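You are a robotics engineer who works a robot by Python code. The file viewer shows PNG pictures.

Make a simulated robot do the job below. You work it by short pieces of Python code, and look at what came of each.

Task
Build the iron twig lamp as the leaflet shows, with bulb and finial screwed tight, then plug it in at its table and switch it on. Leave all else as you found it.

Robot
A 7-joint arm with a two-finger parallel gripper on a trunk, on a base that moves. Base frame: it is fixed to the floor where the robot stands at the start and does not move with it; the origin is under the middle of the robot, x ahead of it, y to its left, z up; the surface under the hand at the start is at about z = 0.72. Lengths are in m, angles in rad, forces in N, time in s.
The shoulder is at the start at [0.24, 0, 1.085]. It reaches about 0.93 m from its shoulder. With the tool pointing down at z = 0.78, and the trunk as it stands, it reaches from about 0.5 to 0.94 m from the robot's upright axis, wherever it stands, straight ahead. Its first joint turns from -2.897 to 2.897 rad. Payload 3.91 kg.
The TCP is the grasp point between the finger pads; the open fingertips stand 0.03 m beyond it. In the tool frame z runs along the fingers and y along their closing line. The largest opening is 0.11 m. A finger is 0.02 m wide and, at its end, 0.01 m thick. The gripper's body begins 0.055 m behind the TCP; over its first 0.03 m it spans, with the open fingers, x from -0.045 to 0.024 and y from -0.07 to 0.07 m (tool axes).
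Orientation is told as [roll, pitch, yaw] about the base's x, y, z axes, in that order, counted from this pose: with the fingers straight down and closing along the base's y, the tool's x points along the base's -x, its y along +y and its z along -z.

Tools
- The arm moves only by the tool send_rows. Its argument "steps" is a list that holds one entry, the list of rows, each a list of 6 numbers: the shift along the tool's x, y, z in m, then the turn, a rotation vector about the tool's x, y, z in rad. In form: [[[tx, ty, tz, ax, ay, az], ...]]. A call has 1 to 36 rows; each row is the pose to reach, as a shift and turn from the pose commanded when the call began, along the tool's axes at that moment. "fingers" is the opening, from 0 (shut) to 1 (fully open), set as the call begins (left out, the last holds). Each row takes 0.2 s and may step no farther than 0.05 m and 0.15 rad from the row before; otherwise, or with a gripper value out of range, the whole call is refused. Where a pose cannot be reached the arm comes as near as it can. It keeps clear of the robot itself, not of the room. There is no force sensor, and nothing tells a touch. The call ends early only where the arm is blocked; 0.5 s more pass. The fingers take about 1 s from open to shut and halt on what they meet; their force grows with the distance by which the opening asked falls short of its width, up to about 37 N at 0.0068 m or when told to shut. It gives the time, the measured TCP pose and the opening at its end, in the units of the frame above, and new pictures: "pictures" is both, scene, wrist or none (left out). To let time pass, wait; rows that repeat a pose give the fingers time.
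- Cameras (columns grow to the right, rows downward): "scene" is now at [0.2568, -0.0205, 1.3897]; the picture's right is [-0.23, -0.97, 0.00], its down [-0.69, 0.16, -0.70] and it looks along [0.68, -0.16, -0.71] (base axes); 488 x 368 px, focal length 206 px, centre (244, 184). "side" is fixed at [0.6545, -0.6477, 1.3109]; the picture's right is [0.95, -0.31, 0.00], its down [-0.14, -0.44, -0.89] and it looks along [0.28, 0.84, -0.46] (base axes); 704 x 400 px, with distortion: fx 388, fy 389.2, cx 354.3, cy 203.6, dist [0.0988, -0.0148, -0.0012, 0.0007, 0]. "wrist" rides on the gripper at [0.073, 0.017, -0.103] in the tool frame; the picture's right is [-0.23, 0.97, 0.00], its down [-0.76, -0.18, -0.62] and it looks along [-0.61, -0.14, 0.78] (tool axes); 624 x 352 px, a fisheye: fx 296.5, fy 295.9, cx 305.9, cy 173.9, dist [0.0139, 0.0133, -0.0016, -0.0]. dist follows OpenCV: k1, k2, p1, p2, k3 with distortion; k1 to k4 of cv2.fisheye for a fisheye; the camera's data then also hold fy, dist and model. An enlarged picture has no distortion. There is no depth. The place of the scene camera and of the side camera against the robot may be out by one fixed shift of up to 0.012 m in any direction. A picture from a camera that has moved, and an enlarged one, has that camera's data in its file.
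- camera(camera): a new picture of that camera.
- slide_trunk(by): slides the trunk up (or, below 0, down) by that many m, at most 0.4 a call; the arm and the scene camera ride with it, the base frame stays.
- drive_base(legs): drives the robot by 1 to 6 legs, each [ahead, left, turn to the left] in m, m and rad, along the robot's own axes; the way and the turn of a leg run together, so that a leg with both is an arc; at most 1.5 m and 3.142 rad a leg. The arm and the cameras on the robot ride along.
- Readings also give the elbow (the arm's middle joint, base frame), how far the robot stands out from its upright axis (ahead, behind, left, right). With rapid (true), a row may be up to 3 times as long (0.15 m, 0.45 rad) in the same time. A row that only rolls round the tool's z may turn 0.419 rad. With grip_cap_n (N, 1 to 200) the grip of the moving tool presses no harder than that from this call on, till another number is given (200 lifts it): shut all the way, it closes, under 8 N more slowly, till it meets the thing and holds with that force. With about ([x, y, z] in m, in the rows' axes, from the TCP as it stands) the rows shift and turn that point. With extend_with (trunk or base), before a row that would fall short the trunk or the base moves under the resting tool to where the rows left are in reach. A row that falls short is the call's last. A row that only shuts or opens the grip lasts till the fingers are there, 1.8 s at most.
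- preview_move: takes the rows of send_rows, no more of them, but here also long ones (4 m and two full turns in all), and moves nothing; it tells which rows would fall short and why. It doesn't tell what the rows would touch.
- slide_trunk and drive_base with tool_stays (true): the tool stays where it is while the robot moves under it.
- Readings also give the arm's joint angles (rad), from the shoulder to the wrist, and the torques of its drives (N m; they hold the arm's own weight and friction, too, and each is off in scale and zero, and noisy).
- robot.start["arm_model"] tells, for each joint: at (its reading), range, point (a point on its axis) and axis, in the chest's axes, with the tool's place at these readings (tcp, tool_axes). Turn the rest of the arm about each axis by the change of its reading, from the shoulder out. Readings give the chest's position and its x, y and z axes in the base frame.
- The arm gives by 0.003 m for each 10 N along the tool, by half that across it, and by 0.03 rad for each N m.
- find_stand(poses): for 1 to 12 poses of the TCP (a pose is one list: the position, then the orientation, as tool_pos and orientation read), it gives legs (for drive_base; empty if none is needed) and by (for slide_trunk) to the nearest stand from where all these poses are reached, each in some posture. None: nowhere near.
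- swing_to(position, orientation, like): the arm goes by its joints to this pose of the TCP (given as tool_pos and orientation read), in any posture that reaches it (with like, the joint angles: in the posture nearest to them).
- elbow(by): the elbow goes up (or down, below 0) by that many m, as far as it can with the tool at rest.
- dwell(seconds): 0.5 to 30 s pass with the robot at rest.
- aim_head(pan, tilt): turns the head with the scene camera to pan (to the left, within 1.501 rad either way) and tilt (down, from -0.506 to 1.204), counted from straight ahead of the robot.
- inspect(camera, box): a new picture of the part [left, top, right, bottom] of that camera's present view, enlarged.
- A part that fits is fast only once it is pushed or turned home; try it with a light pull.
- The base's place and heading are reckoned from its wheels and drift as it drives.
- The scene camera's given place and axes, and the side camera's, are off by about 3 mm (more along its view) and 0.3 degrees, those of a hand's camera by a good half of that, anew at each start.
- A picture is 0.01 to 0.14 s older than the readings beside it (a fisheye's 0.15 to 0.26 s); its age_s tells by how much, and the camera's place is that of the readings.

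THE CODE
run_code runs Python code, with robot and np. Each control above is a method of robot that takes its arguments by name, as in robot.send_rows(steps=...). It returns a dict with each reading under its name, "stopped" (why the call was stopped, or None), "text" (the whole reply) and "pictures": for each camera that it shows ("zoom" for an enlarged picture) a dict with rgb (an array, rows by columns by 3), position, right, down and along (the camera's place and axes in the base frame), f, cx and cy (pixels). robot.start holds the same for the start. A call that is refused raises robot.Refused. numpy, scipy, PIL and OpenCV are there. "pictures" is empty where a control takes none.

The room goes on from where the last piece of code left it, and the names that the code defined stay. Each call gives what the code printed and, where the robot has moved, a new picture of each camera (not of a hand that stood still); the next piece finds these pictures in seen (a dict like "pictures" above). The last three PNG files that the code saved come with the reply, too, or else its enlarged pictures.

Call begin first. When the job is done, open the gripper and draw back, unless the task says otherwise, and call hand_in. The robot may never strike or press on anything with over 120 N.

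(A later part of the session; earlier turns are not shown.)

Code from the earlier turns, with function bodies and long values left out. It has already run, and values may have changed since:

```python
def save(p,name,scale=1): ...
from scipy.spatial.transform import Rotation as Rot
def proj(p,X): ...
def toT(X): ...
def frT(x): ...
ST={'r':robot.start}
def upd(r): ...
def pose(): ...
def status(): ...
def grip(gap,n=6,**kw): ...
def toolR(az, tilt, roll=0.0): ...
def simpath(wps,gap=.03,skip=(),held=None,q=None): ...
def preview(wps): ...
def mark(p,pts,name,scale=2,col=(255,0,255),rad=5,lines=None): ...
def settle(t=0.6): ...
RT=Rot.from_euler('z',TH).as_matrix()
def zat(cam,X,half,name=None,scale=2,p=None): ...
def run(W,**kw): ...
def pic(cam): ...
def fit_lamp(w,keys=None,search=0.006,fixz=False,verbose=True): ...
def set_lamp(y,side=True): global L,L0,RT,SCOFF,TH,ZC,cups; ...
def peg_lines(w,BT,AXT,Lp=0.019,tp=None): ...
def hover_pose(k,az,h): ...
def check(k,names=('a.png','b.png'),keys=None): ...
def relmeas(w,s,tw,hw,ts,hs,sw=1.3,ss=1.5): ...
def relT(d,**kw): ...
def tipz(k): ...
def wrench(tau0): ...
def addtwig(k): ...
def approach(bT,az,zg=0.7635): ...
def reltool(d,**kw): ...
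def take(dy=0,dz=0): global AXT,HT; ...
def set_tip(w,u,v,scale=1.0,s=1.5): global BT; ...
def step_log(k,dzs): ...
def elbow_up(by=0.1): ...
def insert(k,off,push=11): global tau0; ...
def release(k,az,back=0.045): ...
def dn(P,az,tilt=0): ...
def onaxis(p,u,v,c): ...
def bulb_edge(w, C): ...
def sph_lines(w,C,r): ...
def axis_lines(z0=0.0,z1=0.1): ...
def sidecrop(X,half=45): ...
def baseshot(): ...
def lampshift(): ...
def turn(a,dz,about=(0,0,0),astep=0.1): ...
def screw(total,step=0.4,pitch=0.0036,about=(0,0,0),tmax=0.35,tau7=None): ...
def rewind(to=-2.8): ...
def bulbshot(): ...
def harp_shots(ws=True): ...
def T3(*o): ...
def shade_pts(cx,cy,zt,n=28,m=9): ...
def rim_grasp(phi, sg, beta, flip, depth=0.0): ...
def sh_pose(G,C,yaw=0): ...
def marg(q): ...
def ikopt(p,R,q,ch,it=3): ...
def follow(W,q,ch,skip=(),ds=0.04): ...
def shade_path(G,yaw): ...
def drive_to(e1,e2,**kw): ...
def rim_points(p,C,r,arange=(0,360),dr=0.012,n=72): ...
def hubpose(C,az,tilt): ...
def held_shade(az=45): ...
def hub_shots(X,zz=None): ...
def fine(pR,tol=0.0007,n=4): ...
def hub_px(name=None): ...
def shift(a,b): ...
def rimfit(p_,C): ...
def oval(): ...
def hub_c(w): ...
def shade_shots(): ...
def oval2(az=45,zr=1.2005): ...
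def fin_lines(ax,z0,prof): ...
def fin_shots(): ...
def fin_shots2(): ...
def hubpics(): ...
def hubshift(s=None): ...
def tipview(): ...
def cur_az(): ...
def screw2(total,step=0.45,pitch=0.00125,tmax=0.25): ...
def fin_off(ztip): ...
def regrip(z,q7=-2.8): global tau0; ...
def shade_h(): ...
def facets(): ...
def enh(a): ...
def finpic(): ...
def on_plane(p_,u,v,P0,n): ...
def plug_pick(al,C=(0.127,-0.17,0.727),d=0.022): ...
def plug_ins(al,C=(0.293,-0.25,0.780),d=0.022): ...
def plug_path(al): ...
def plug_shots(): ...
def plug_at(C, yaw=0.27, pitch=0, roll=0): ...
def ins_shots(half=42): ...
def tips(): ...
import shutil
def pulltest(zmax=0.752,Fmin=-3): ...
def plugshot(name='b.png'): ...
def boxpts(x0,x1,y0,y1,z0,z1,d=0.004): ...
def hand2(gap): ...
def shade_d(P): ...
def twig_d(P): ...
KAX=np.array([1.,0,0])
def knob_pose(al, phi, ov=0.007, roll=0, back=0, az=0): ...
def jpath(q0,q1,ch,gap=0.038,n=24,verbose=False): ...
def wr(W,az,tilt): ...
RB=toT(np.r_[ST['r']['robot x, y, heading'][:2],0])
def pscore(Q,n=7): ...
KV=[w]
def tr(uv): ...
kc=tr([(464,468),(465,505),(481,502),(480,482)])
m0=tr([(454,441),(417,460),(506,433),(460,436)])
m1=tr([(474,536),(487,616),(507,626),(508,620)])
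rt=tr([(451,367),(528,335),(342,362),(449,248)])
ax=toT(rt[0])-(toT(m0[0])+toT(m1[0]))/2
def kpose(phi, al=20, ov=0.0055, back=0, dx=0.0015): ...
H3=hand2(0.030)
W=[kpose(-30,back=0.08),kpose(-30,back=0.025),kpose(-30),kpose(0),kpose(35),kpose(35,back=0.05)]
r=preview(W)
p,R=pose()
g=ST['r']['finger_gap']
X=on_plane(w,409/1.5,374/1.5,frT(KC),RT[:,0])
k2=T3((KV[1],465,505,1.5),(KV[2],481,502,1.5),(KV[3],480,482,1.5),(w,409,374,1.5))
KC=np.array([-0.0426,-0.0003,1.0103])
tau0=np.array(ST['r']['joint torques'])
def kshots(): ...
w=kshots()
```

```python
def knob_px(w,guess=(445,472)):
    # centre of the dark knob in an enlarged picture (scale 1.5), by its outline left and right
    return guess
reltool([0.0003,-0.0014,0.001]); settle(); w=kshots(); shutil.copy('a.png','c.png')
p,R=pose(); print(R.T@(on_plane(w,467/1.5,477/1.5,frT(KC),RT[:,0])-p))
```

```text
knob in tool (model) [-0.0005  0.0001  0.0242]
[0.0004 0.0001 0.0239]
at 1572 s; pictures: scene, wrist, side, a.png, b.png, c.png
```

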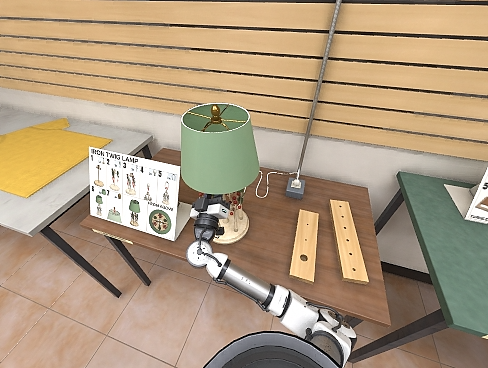

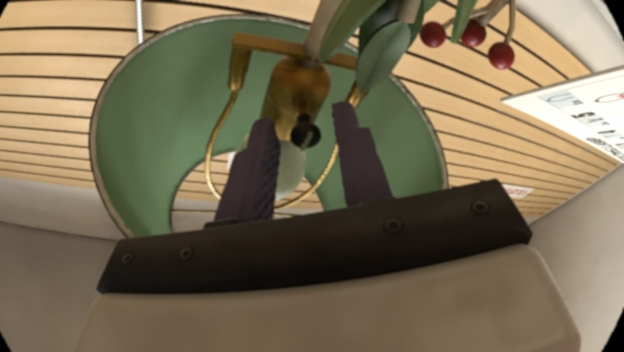

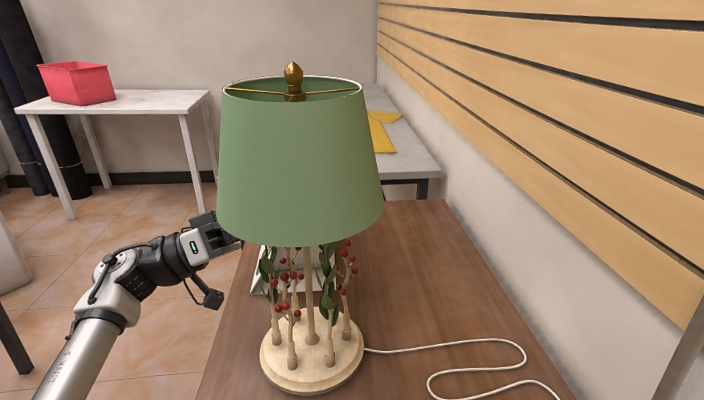

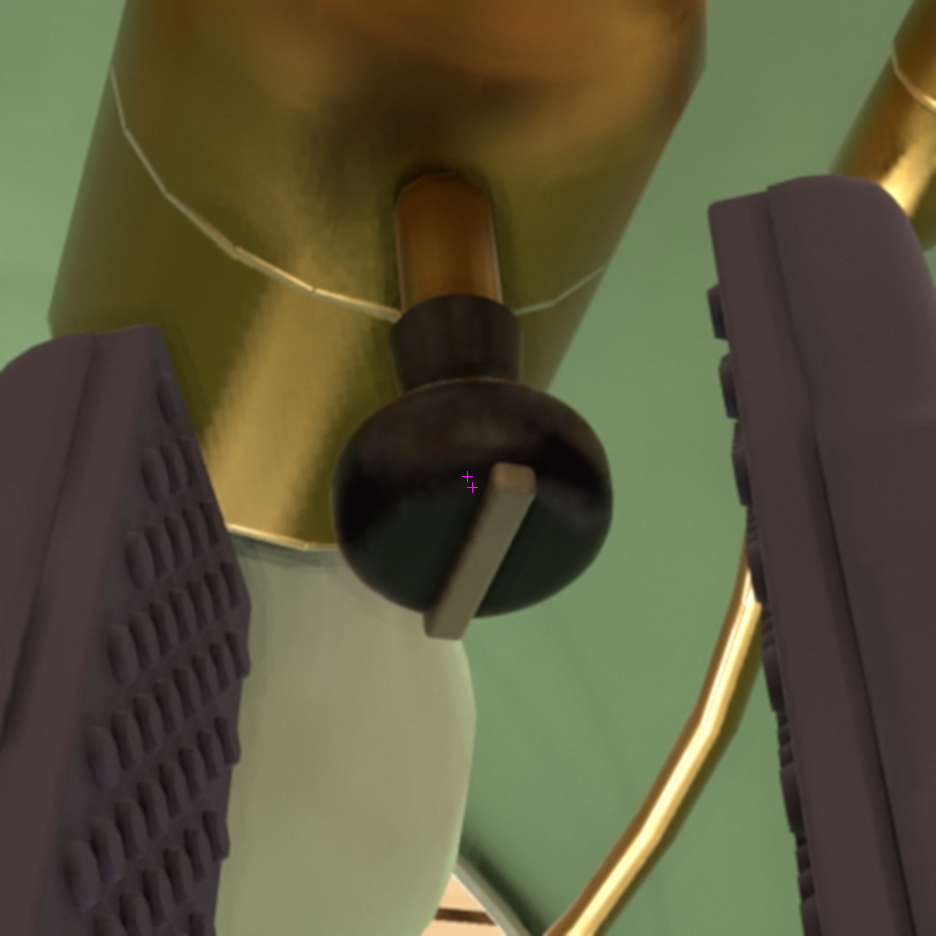

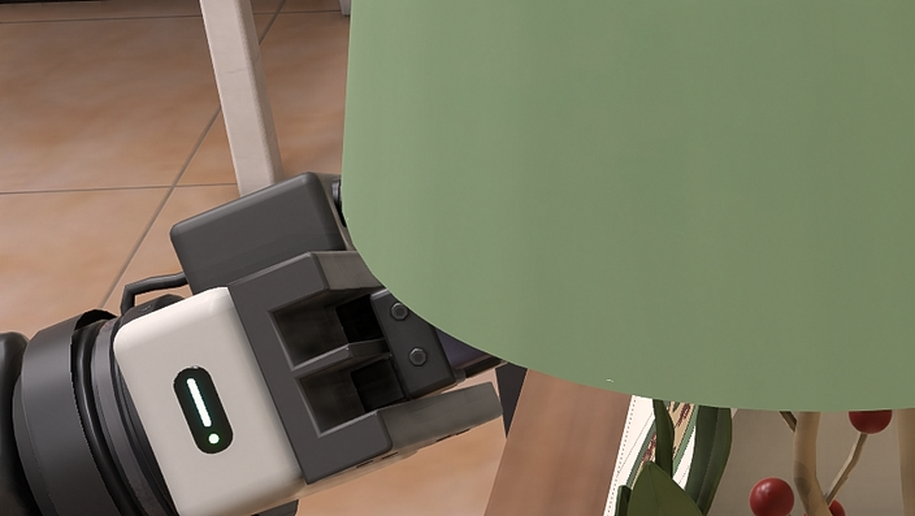

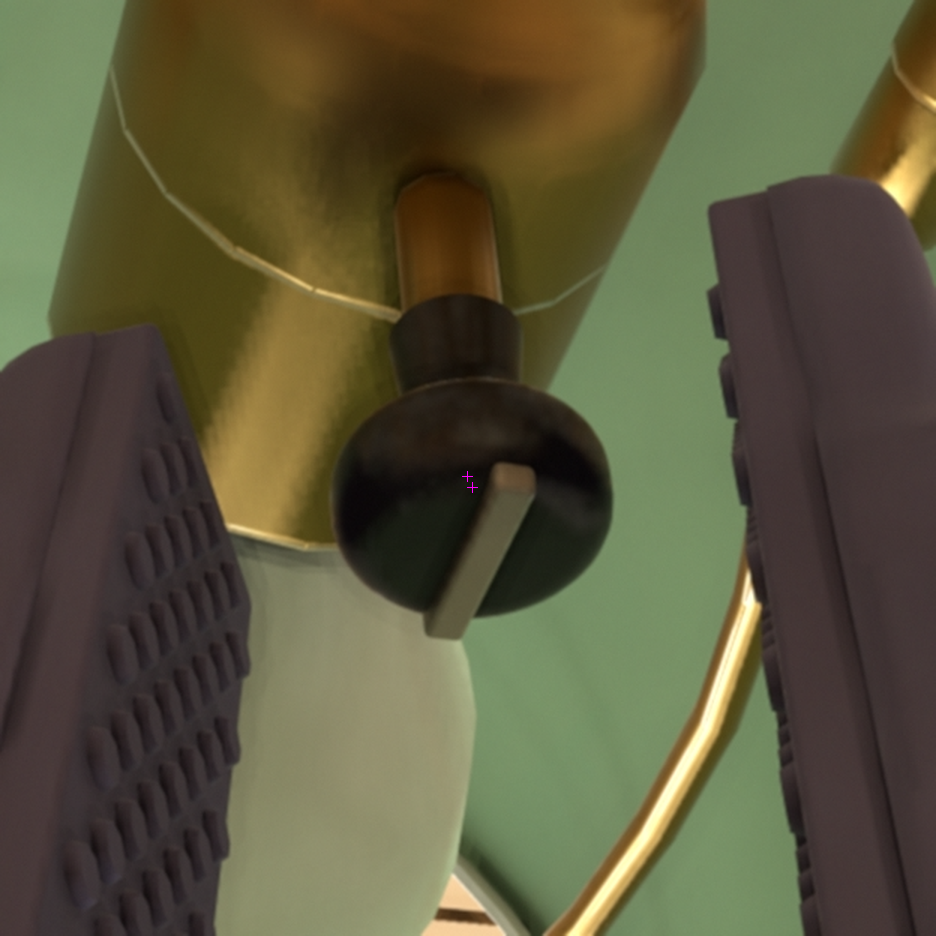

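```python
KAB=np.array([-0.001,0.0,0.024])
def kturn(deg,st=4):
    p,R=pose(); a=R.T@RT@KAX; n=max(1,int(np.ceil(abs(deg)/st)))
    rows=[[0.,0.,0.]+list(map(float,a*np.radians(deg)*(i+1)/n)) for i in range(n)]
    r=upd(robot.send_rows(steps=[rows],about=list(map(float,KAB)))); st_=r['stopped']; settle()
    p,R=pose(); y=RT.T@R[:,1]
    print('phi %.1f'%np.degrees(np.arctan2(y[2],y[1])),'knob pt',toT(p+R@KAB),'gap',ST['r']['finger_gap'],'tau7',ST['r']['joint torques'][6],'F',wrench(tau0).round(1),st_,lampshift())
grip(0.0,8,grip_cap_n=6); settle(); print(ST['r']['finger_gap'])
grip(0.0,3,grip_cap_n=12); settle(); print(ST['r']['finger_gap'],wrench(tau0),lampshift())
w=kshots(); shutil.copy('a.png','c.png')
kturn(20); w=kshots()
```

```text
0.0155
0.0154 [-0.7627 -3.6639 -0.4195] [(0, 0), (0, 0), (0, 0)]
knob in tool (model) [-0.0005  0.0004  0.0241]
phi -10.0 knob pt [-0.042   0.0004  1.0091] gap 0.0154 tau7 0.03 F [4.8 5.5 4.4] None [(0, 0), (0, 0), (0, 0)]
knob in tool (model) [-0.0022 -0.0009  0.0238]
at 1579 s; pictures: scene, wrist, side, c.png, a.png, b.png
```

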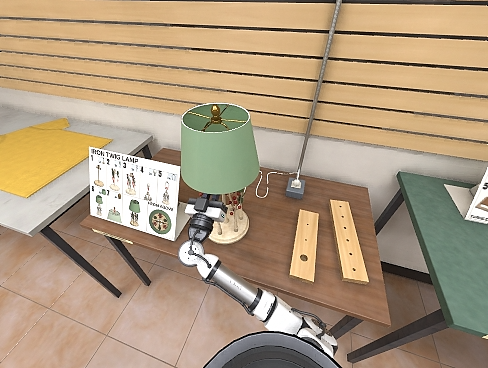

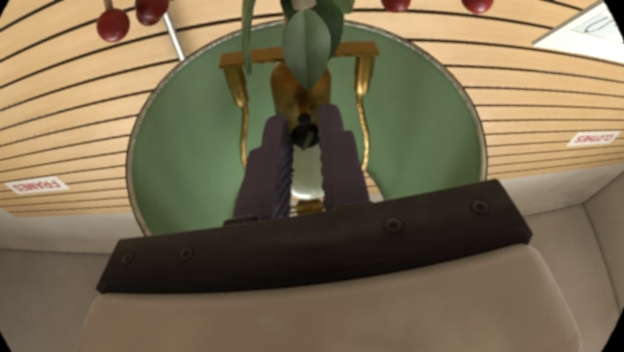

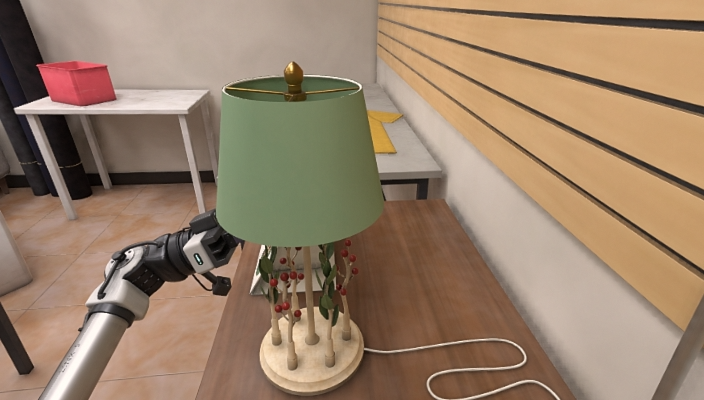

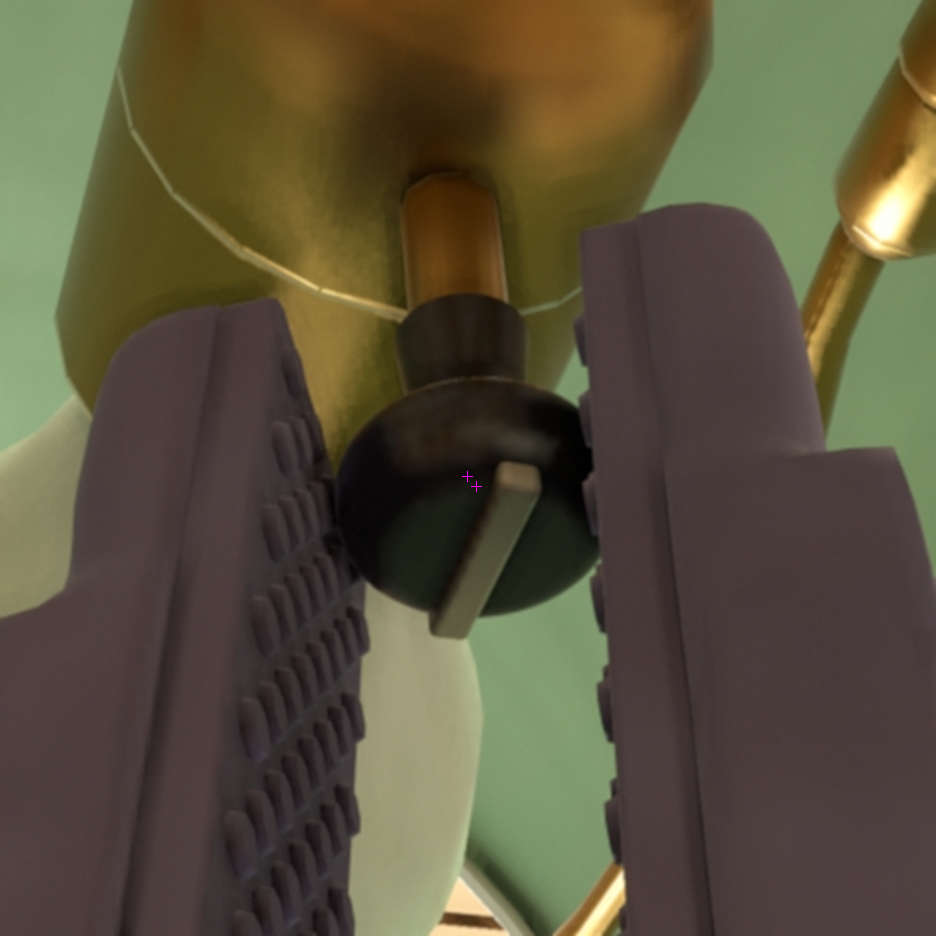

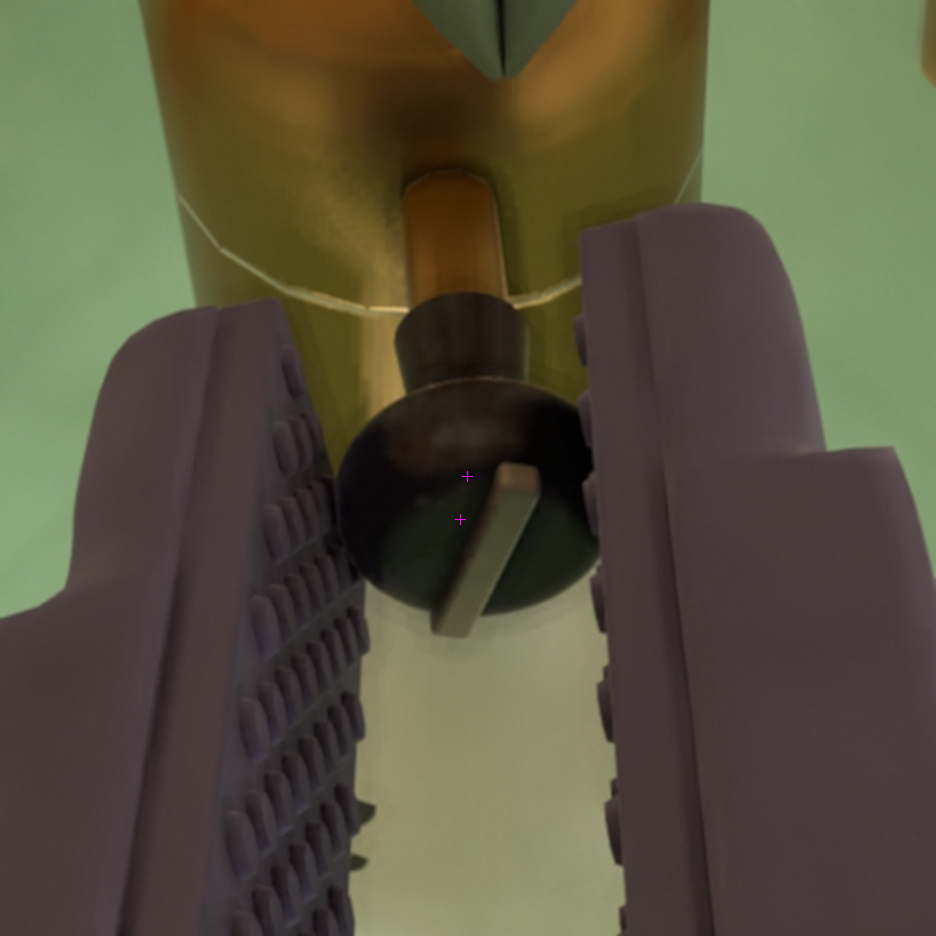

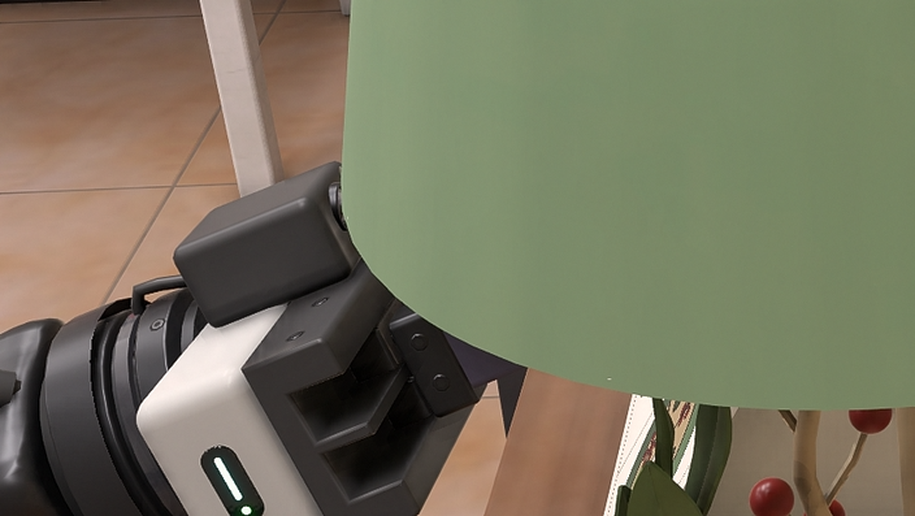

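```python
def lit():
    s=pic('side')['rgb']; return s[130:200,260:340].reshape(-1,3).mean(0).round(0)
print(lit())
kturn(20); print(lit()); w=kshots(); shutil.copy('a.png','c.png')
kturn(20); print(lit()); w=kshots()
```

```text
[115. 128.  95.]
phi 10.1 knob pt [-0.0423 -0.0005  1.0096] gap 0.0154 tau7 0.01 F [11.2  9.   6.1] None [(0, 0), (0, 0), (0, 0)]
[115. 128.  95.]
knob in tool (model) [-0.0017  0.0003  0.024 ]
phi 29.6 knob pt [-0.0432  0.001   1.0096] gap 0.0154 tau7 0.01 F [5.4 5.8 2.3] None [(0, 0), (0, 0), (0, 0)]
[115. 128.  95.]
knob in tool (model) [-0.002  -0.0008  0.0249]
at 1583 s; pictures: scene, wrist, side, c.png, a.png, b.png
```

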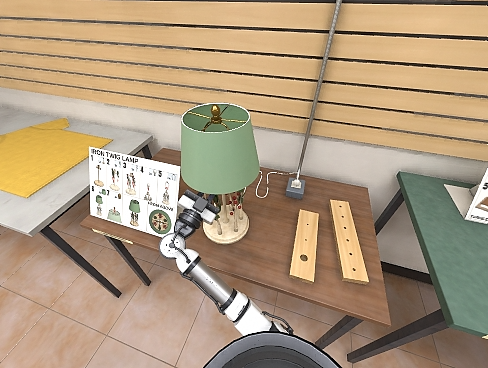

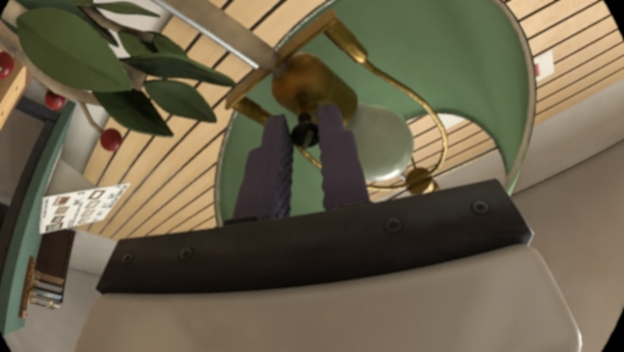

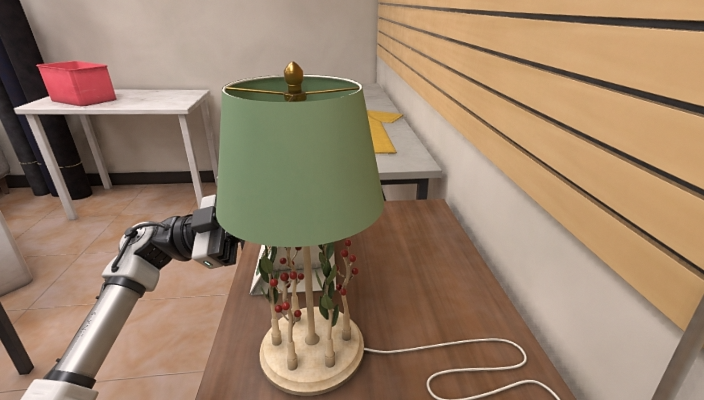

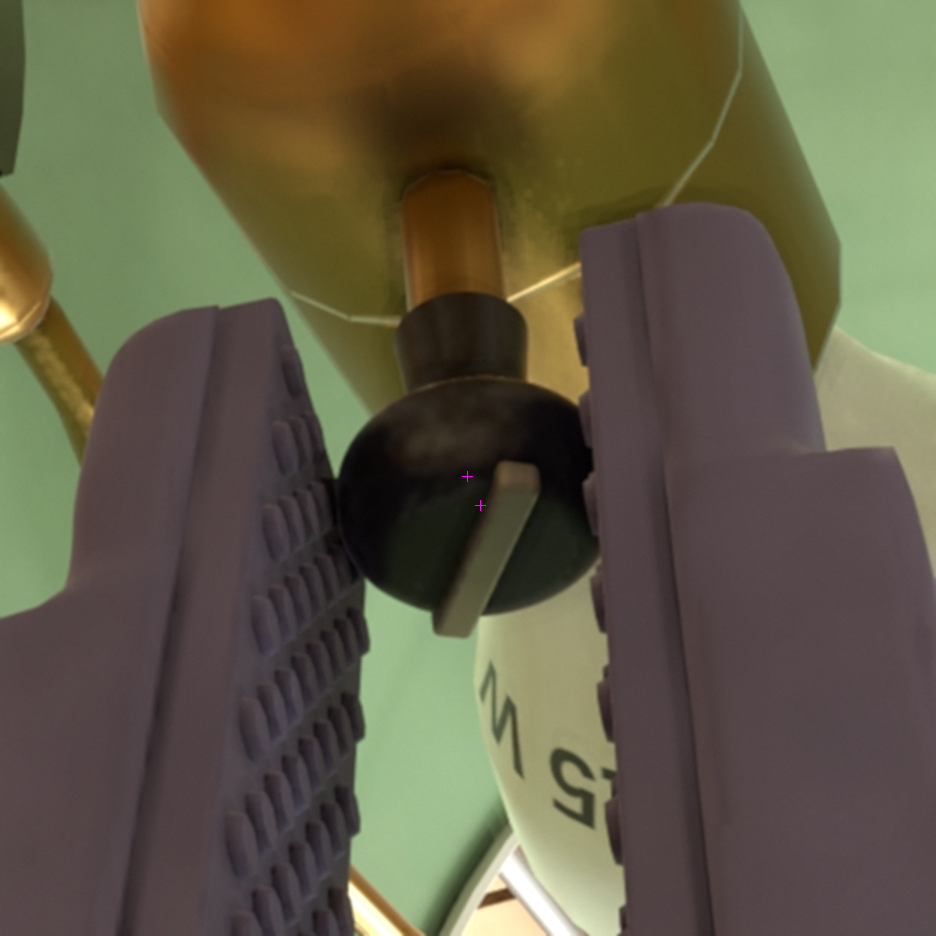

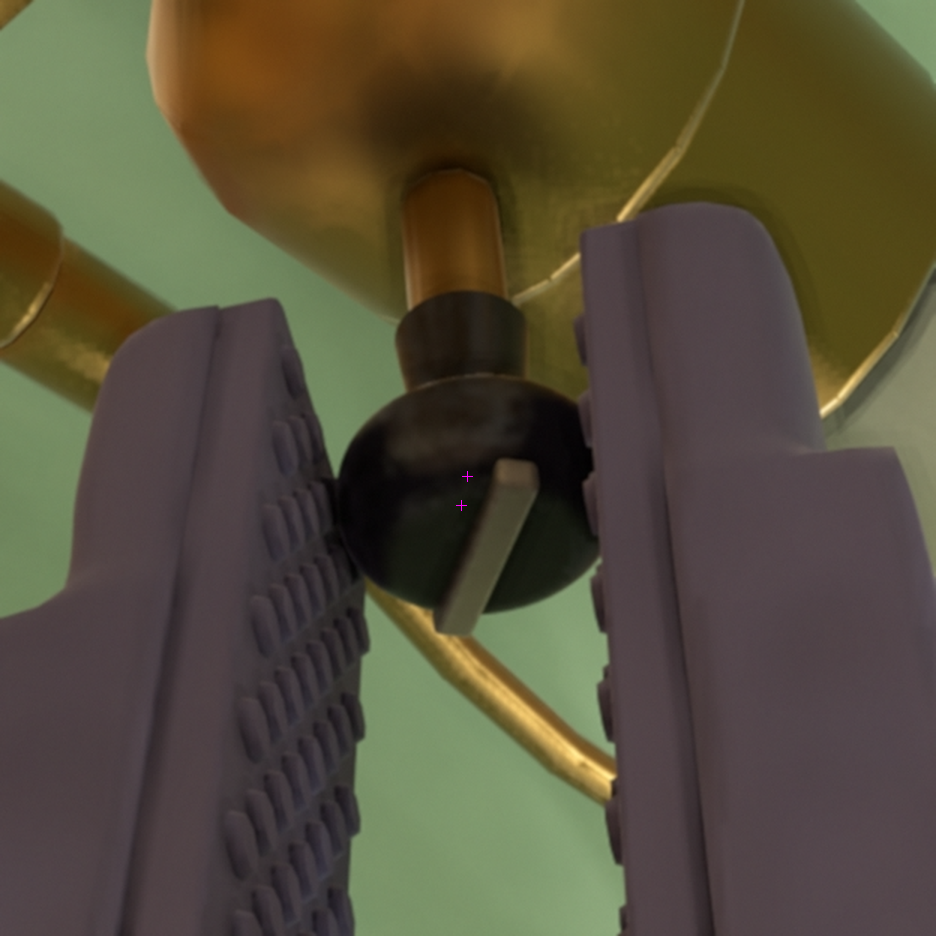

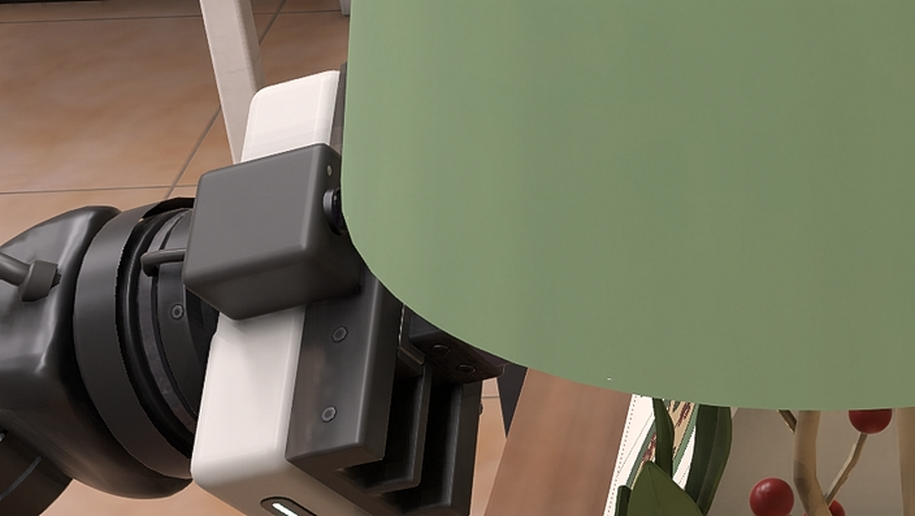

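```python
grip(0.026,5); settle(); print(lit(),lampshift()); w=kshots(); status()
```

```text
[115. 128.  95.] [(0, 0), (0, 0), (0, 0)]
knob in tool (model) [-0.001   0.0011  0.0236]
t 1585.0 T [-0.0645  0.0034  1.002 ] z_tool(T) [ 0.9395 -0.178   0.2927] x_tool(T) [ 0.3425  0.4691 -0.814 ] gap 0.0258 
 q [0.433, 0.367, -1.532, 2.053, -1.391, -1.367, 1.7] tau [-0.31, 6.35, 2.94, 7.47, -1.0, 0.49, 0.02] elbowT [-0.3655 -0.2789  0.8099] chest z 1.1453
at 1585 s; pictures: scene, wrist, side, a.png, b.png
```

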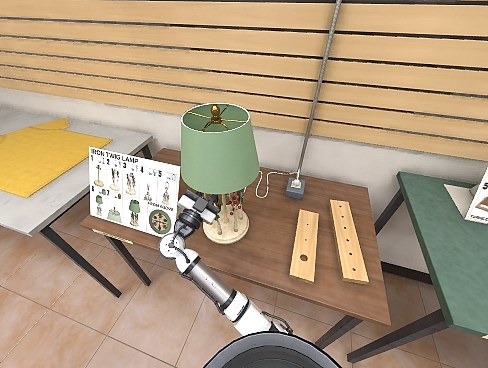

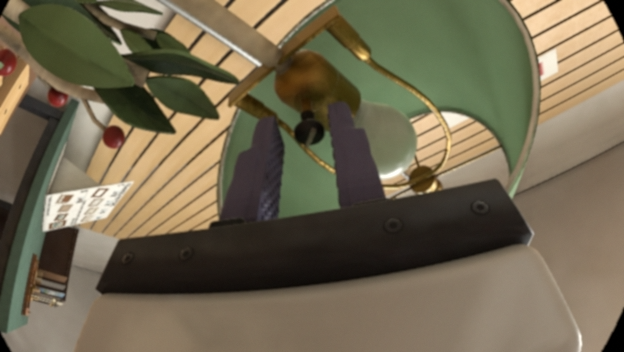

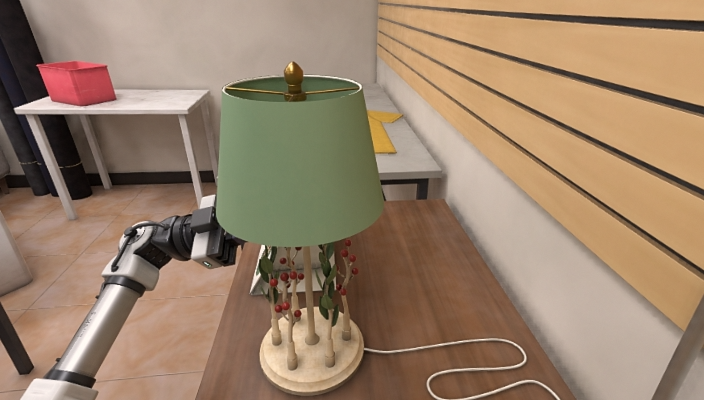

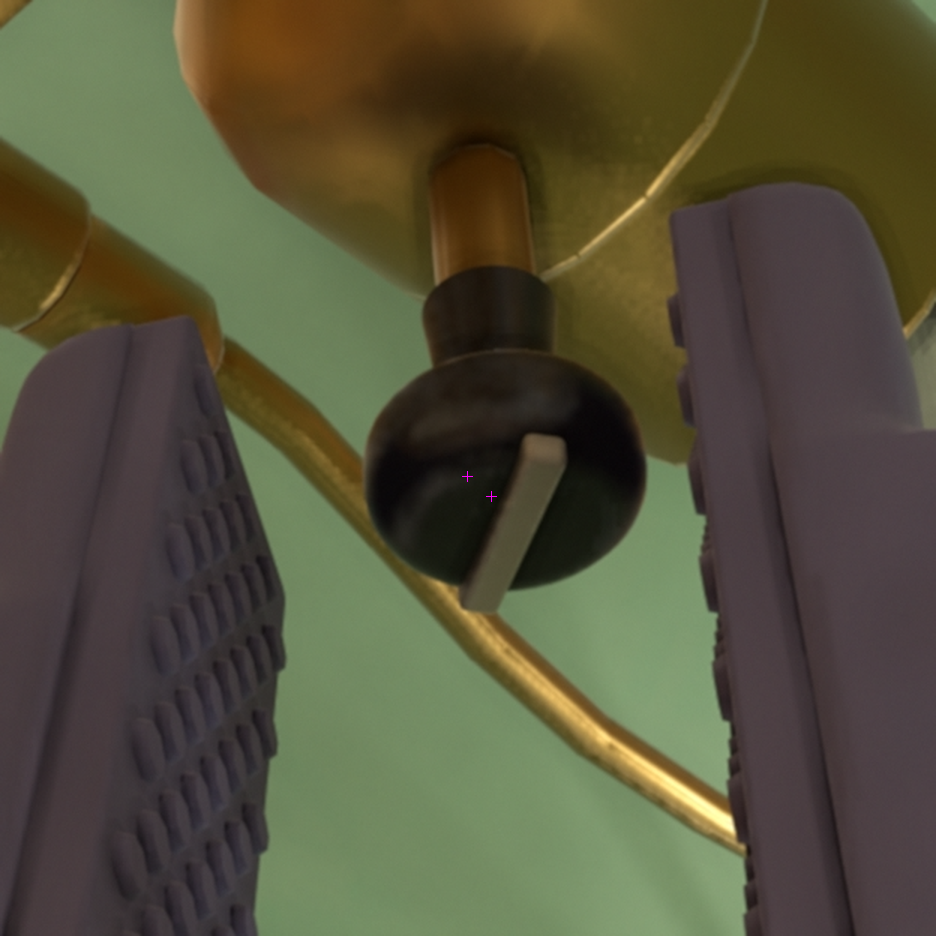

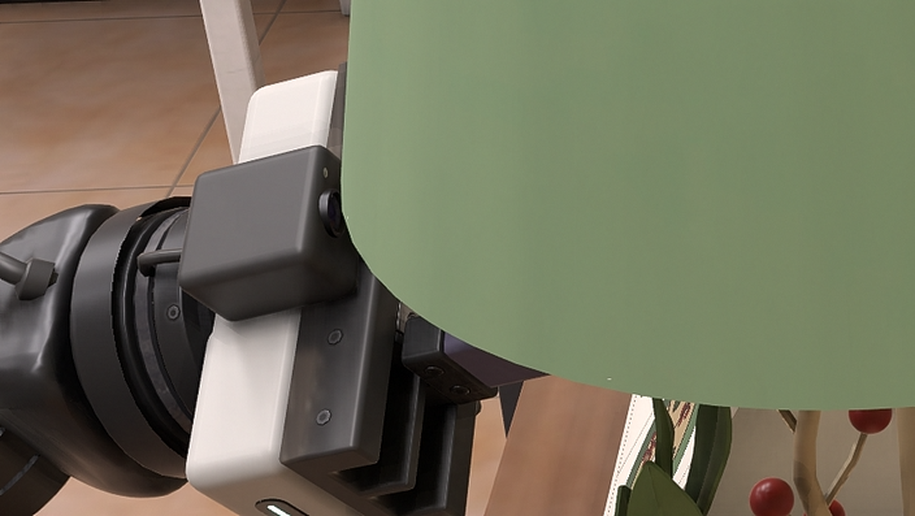

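```python
kturn(-55,st=5); w=kshots()
```

```text
phi -24.8 knob pt [-0.0428 -0.002   1.0097] gap 0.0258 tau7 0.02 F [2.  1.7 0.5] None [(0, 0), (0, 0), (0, 0)]
knob in tool (model) [-0.0021  0.0013  0.0246]
at 1588 s; pictures: scene, wrist, side, a.png, b.png
```

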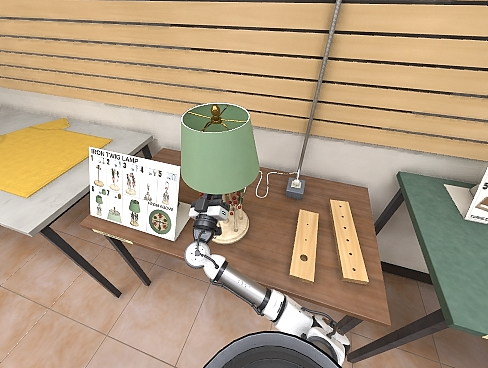

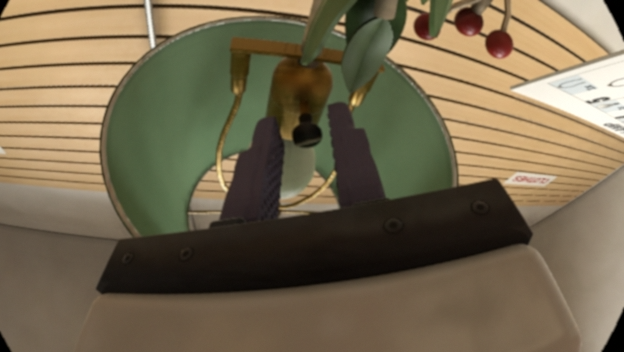

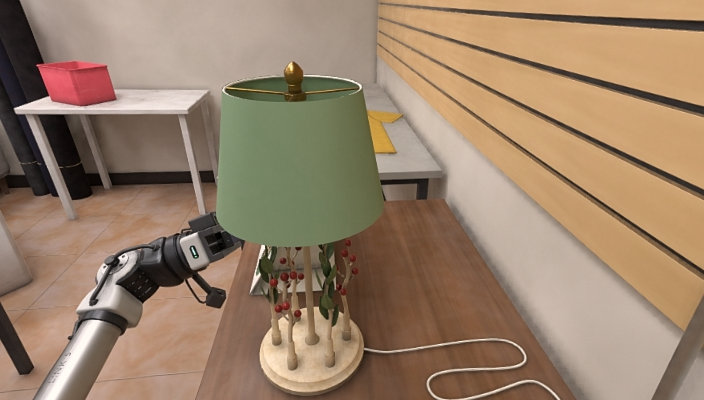

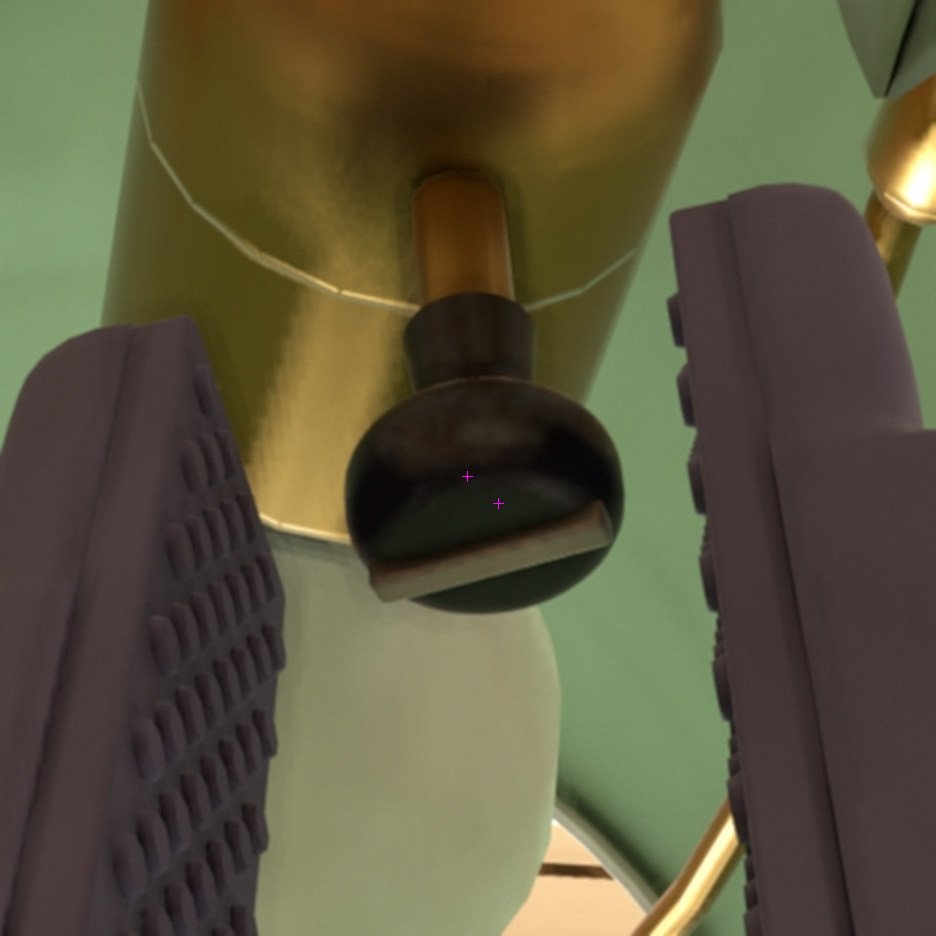

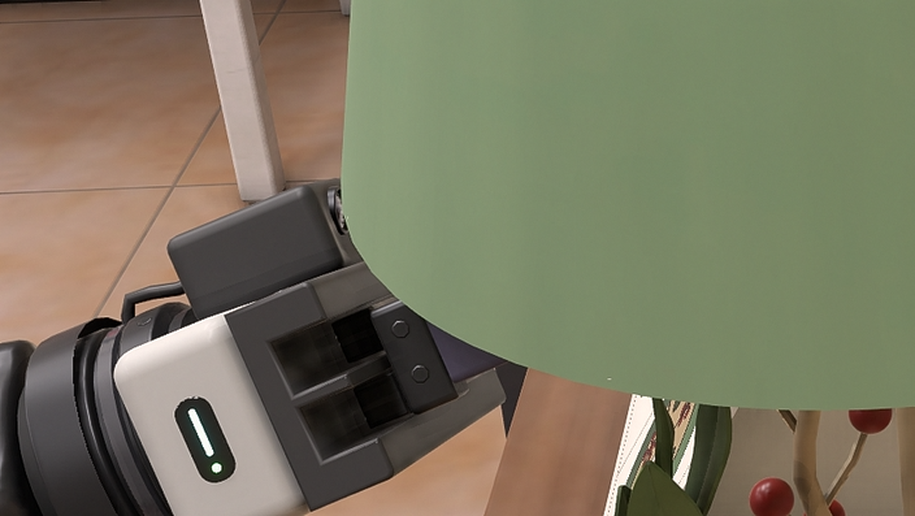

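```python
grip(0.0,7,grip_cap_n=6); settle(); grip(0.0,3,grip_cap_n=12); settle(); print(ST['r']['finger_gap'])
L0=lit(); tot=60
for i in range(3):
    kturn(15); tot+=15; L=lit(); print(tot,L)
    if np.abs(L-L0).max()>6: break
w=kshots()
```

```text
0.0155
phi -10.0 knob pt [ -80.7899 -151.4794  -93.9918] gap 0.0155 tau7 0.03 F [5.1 6.7 1.9] None [(0, 0), (0, 0), (0, 0)]
75 [115. 128.  95.]
phi 4.9 knob pt [ -80.7886 -151.4787  -93.9912] gap 0.0155 tau7 0.07 F [ 9.7 11.9  4.3] None [(0, 0), (0, 0), (0, 0)]
90 [116. 128.  95.]
phi 20.0 knob pt [ -80.791  -151.4784  -93.9916] gap 0.0155 tau7 0.09 F [ 7.8 10.4  2.8] None [(0, 0), (0, 0), (0, 0)]
105 [115. 128.  95.]
knob in tool (model) [ -7.4327 174.6482  89.0973]
at 1599 s; pictures: scene, wrist, side, a.png, b.png
```

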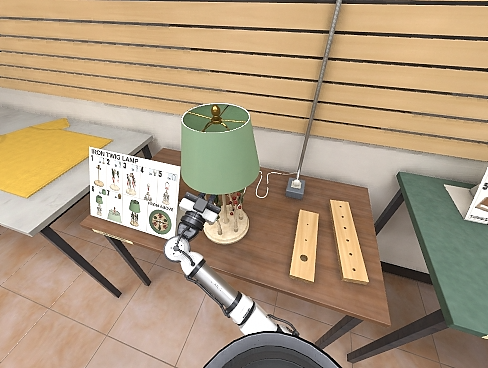

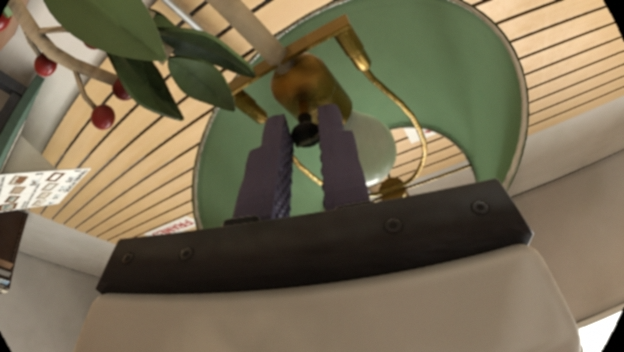

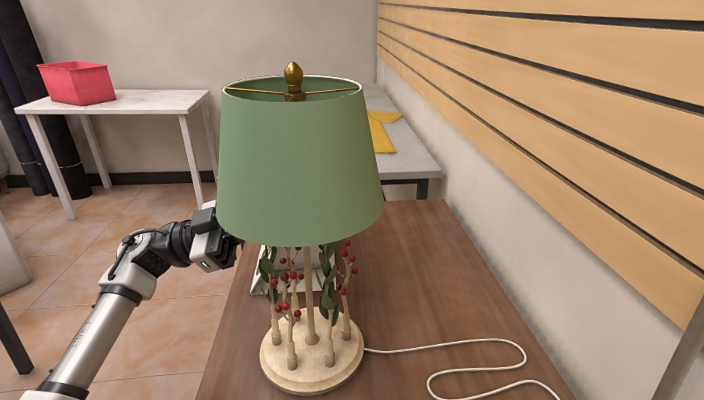

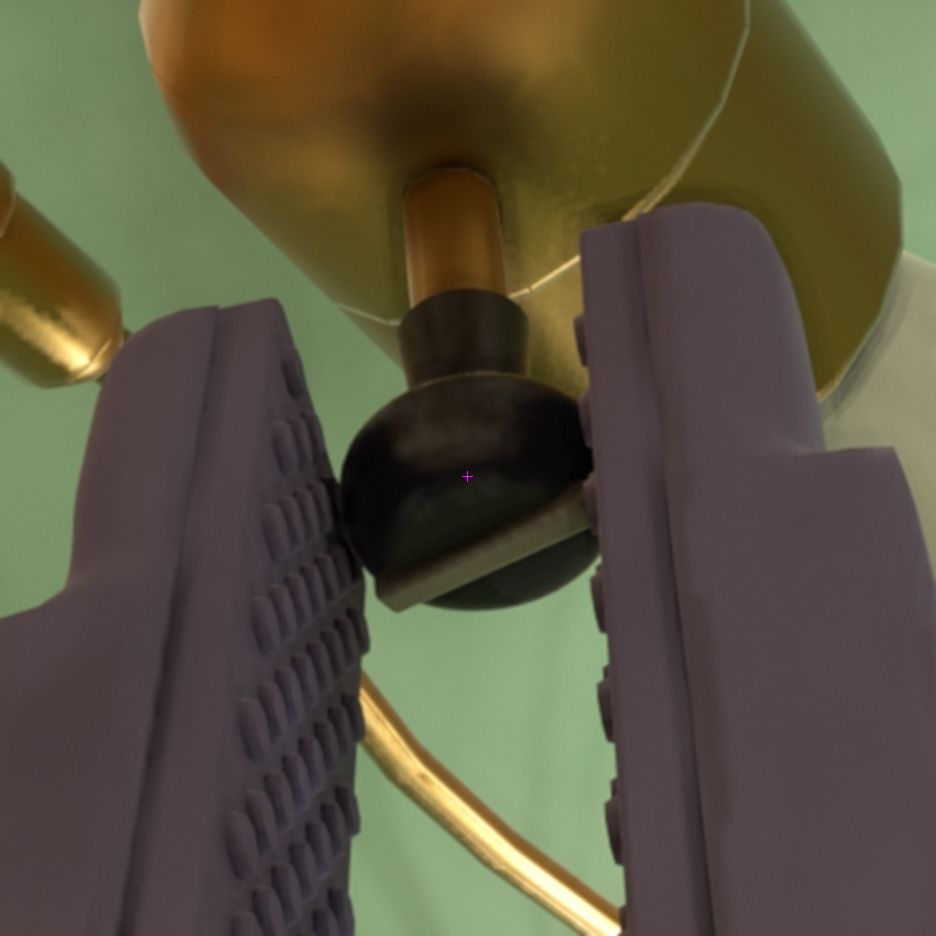

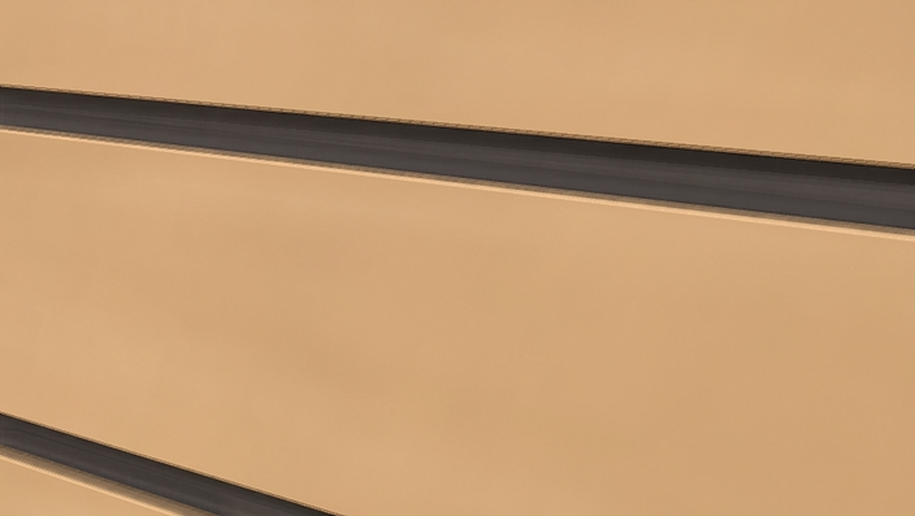

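```python
import re
L0=np.r_[ST['r']['robot x, y, heading'][:2],0]-RT@RB; print(L0,toT(kc[0]),toT(m0[0]))
assert np.abs(toT(kc[0])-[-0.0428,0.0007,1.01]).max()<3e-4
grip(0.028,5); settle(); print(lit(),lampshift())
kturn(-20,st=5)
reltool([0,0,-0.03]); settle(); status()
w=zat('wrist',frT([-0.02,0,1.04]),70); save(w,'a.png',1.5)
reltool([0,0,-0.06]); settle(); status()
w=zat('wrist',frT([-0.02,0,1.04]),45); save(w,'b.png',1.5)
```

```text
[ 0.7447 -0.1076  0.    ] [-0.0428  0.0007  1.01  ] [-0.0465  0.0007  1.0036]
[115. 128.  95.] [(0, 0), (0, 0), (0, 0)]
phi -0.1 knob pt [-0.043  -0.0007  1.0095] gap 0.0284 tau7 0.05 F [8.4 4.7 3. ] None [(0, 0), (0, 0), (0, 0)]
t 1605.4 T [-0.0931 -0.0013  0.991 ] z_tool(T) [ 0.9394 -0.0057  0.3427] x_tool(T) [ 0.3427 -0.0041 -0.9394] gap 0.0284 
 q [0.766, 0.475, -1.932, 2.155, -1.375, -1.3, 1.271] tau [-0.02, 4.43, 3.36, 7.01, -1.04, 0.37, 0.02] elbowT [-0.362  -0.3407  0.8209] chest z 1.1467
t 1608.2 T [-0.15   -0.0006  0.9681] z_tool(T) [ 0.9394 -0.0057  0.3427] x_tool(T) [ 0.3427 -0.0041 -0.9394] gap 0.0284 
 q [0.819, 0.504, -2.155, 2.196, -1.466, -1.452, 1.29] tau [0.09, 3.3, 3.27, 7.37, -1.11, 0.34, 0.02] elbowT [-0.3673 -0.3518  0.8224] chest z 1.1467
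at 1608 s; pictures: scene, wrist, side, a.png, b.png
```

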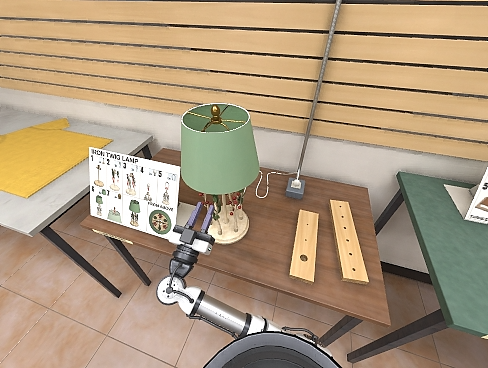

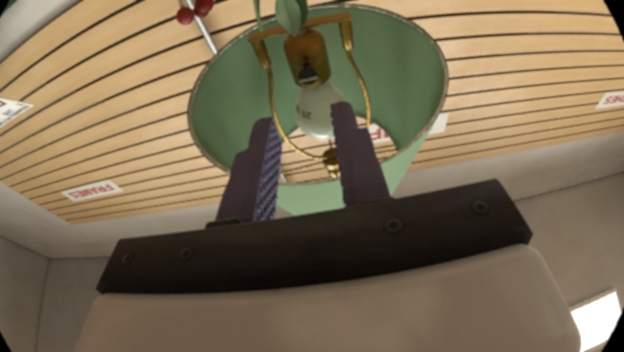

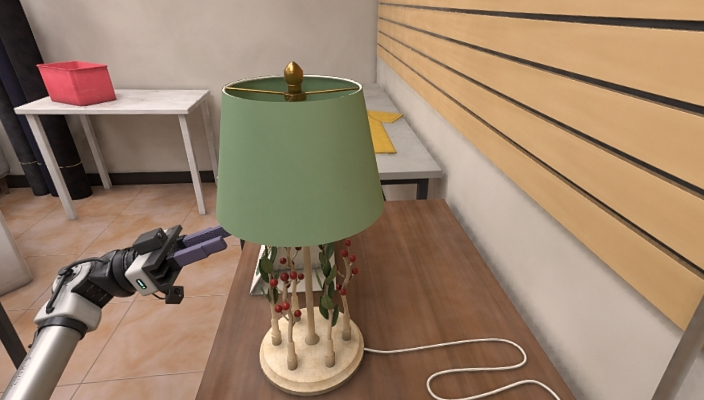

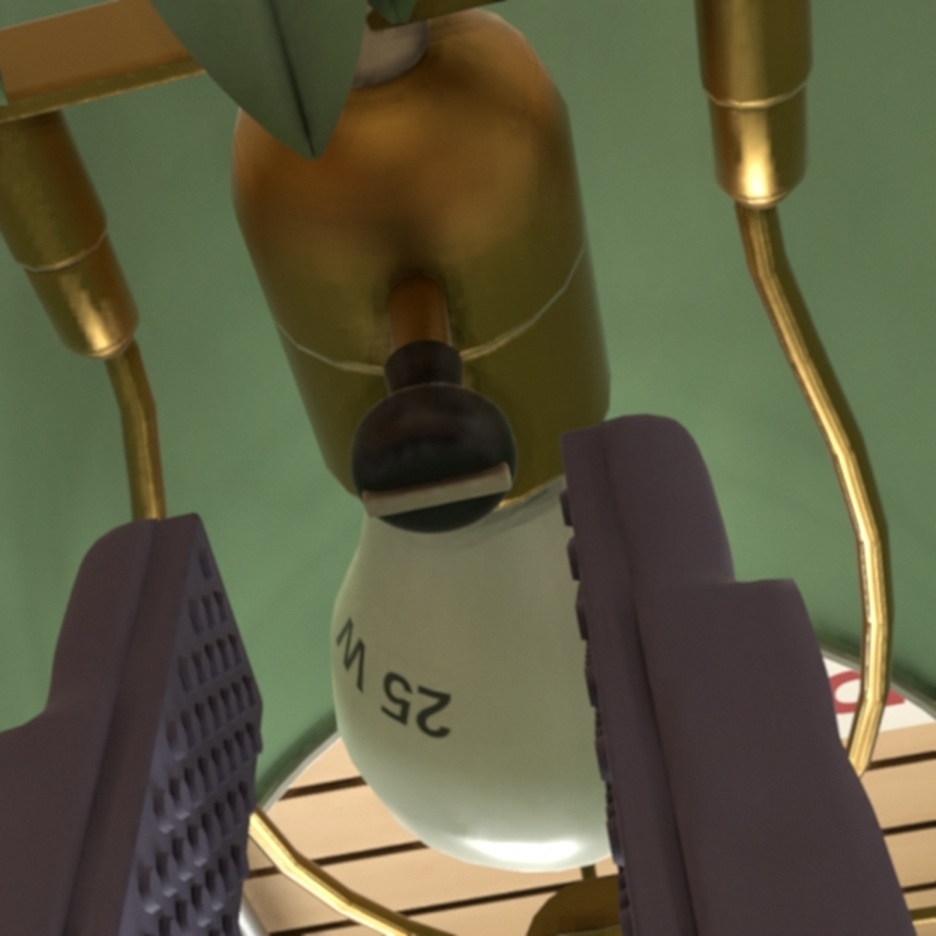

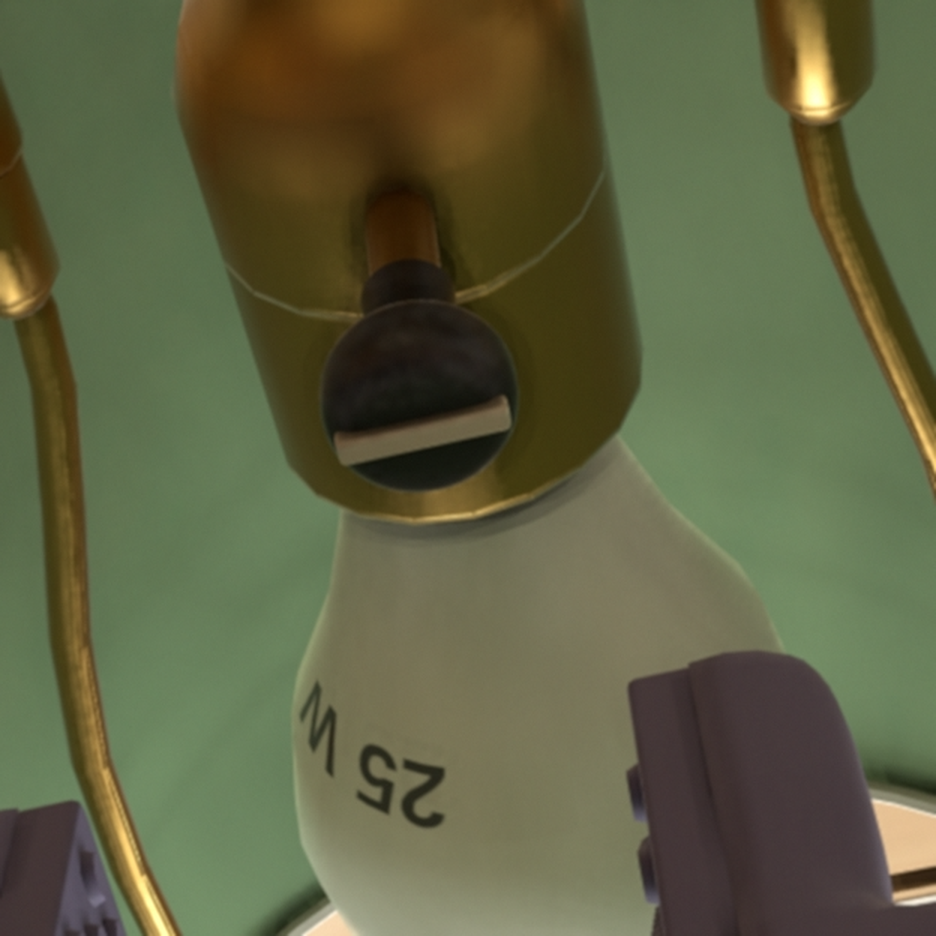

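```python
s=zat('scene',frT([0.29,-0.22,0.77]),32); save(s,'a.png',2)
s=zat('side',frT([0.2,-0.02,0.73]),130); save(s,'b.png',1.6)
r=upd(robot.aim_head(pan=0.05,tilt=0.0)); save(r['pictures']['scene'],'c.png',2.5)
```

```text
at 1610 s; pictures: scene, wrist, side, a.png, b.png, c.png
```

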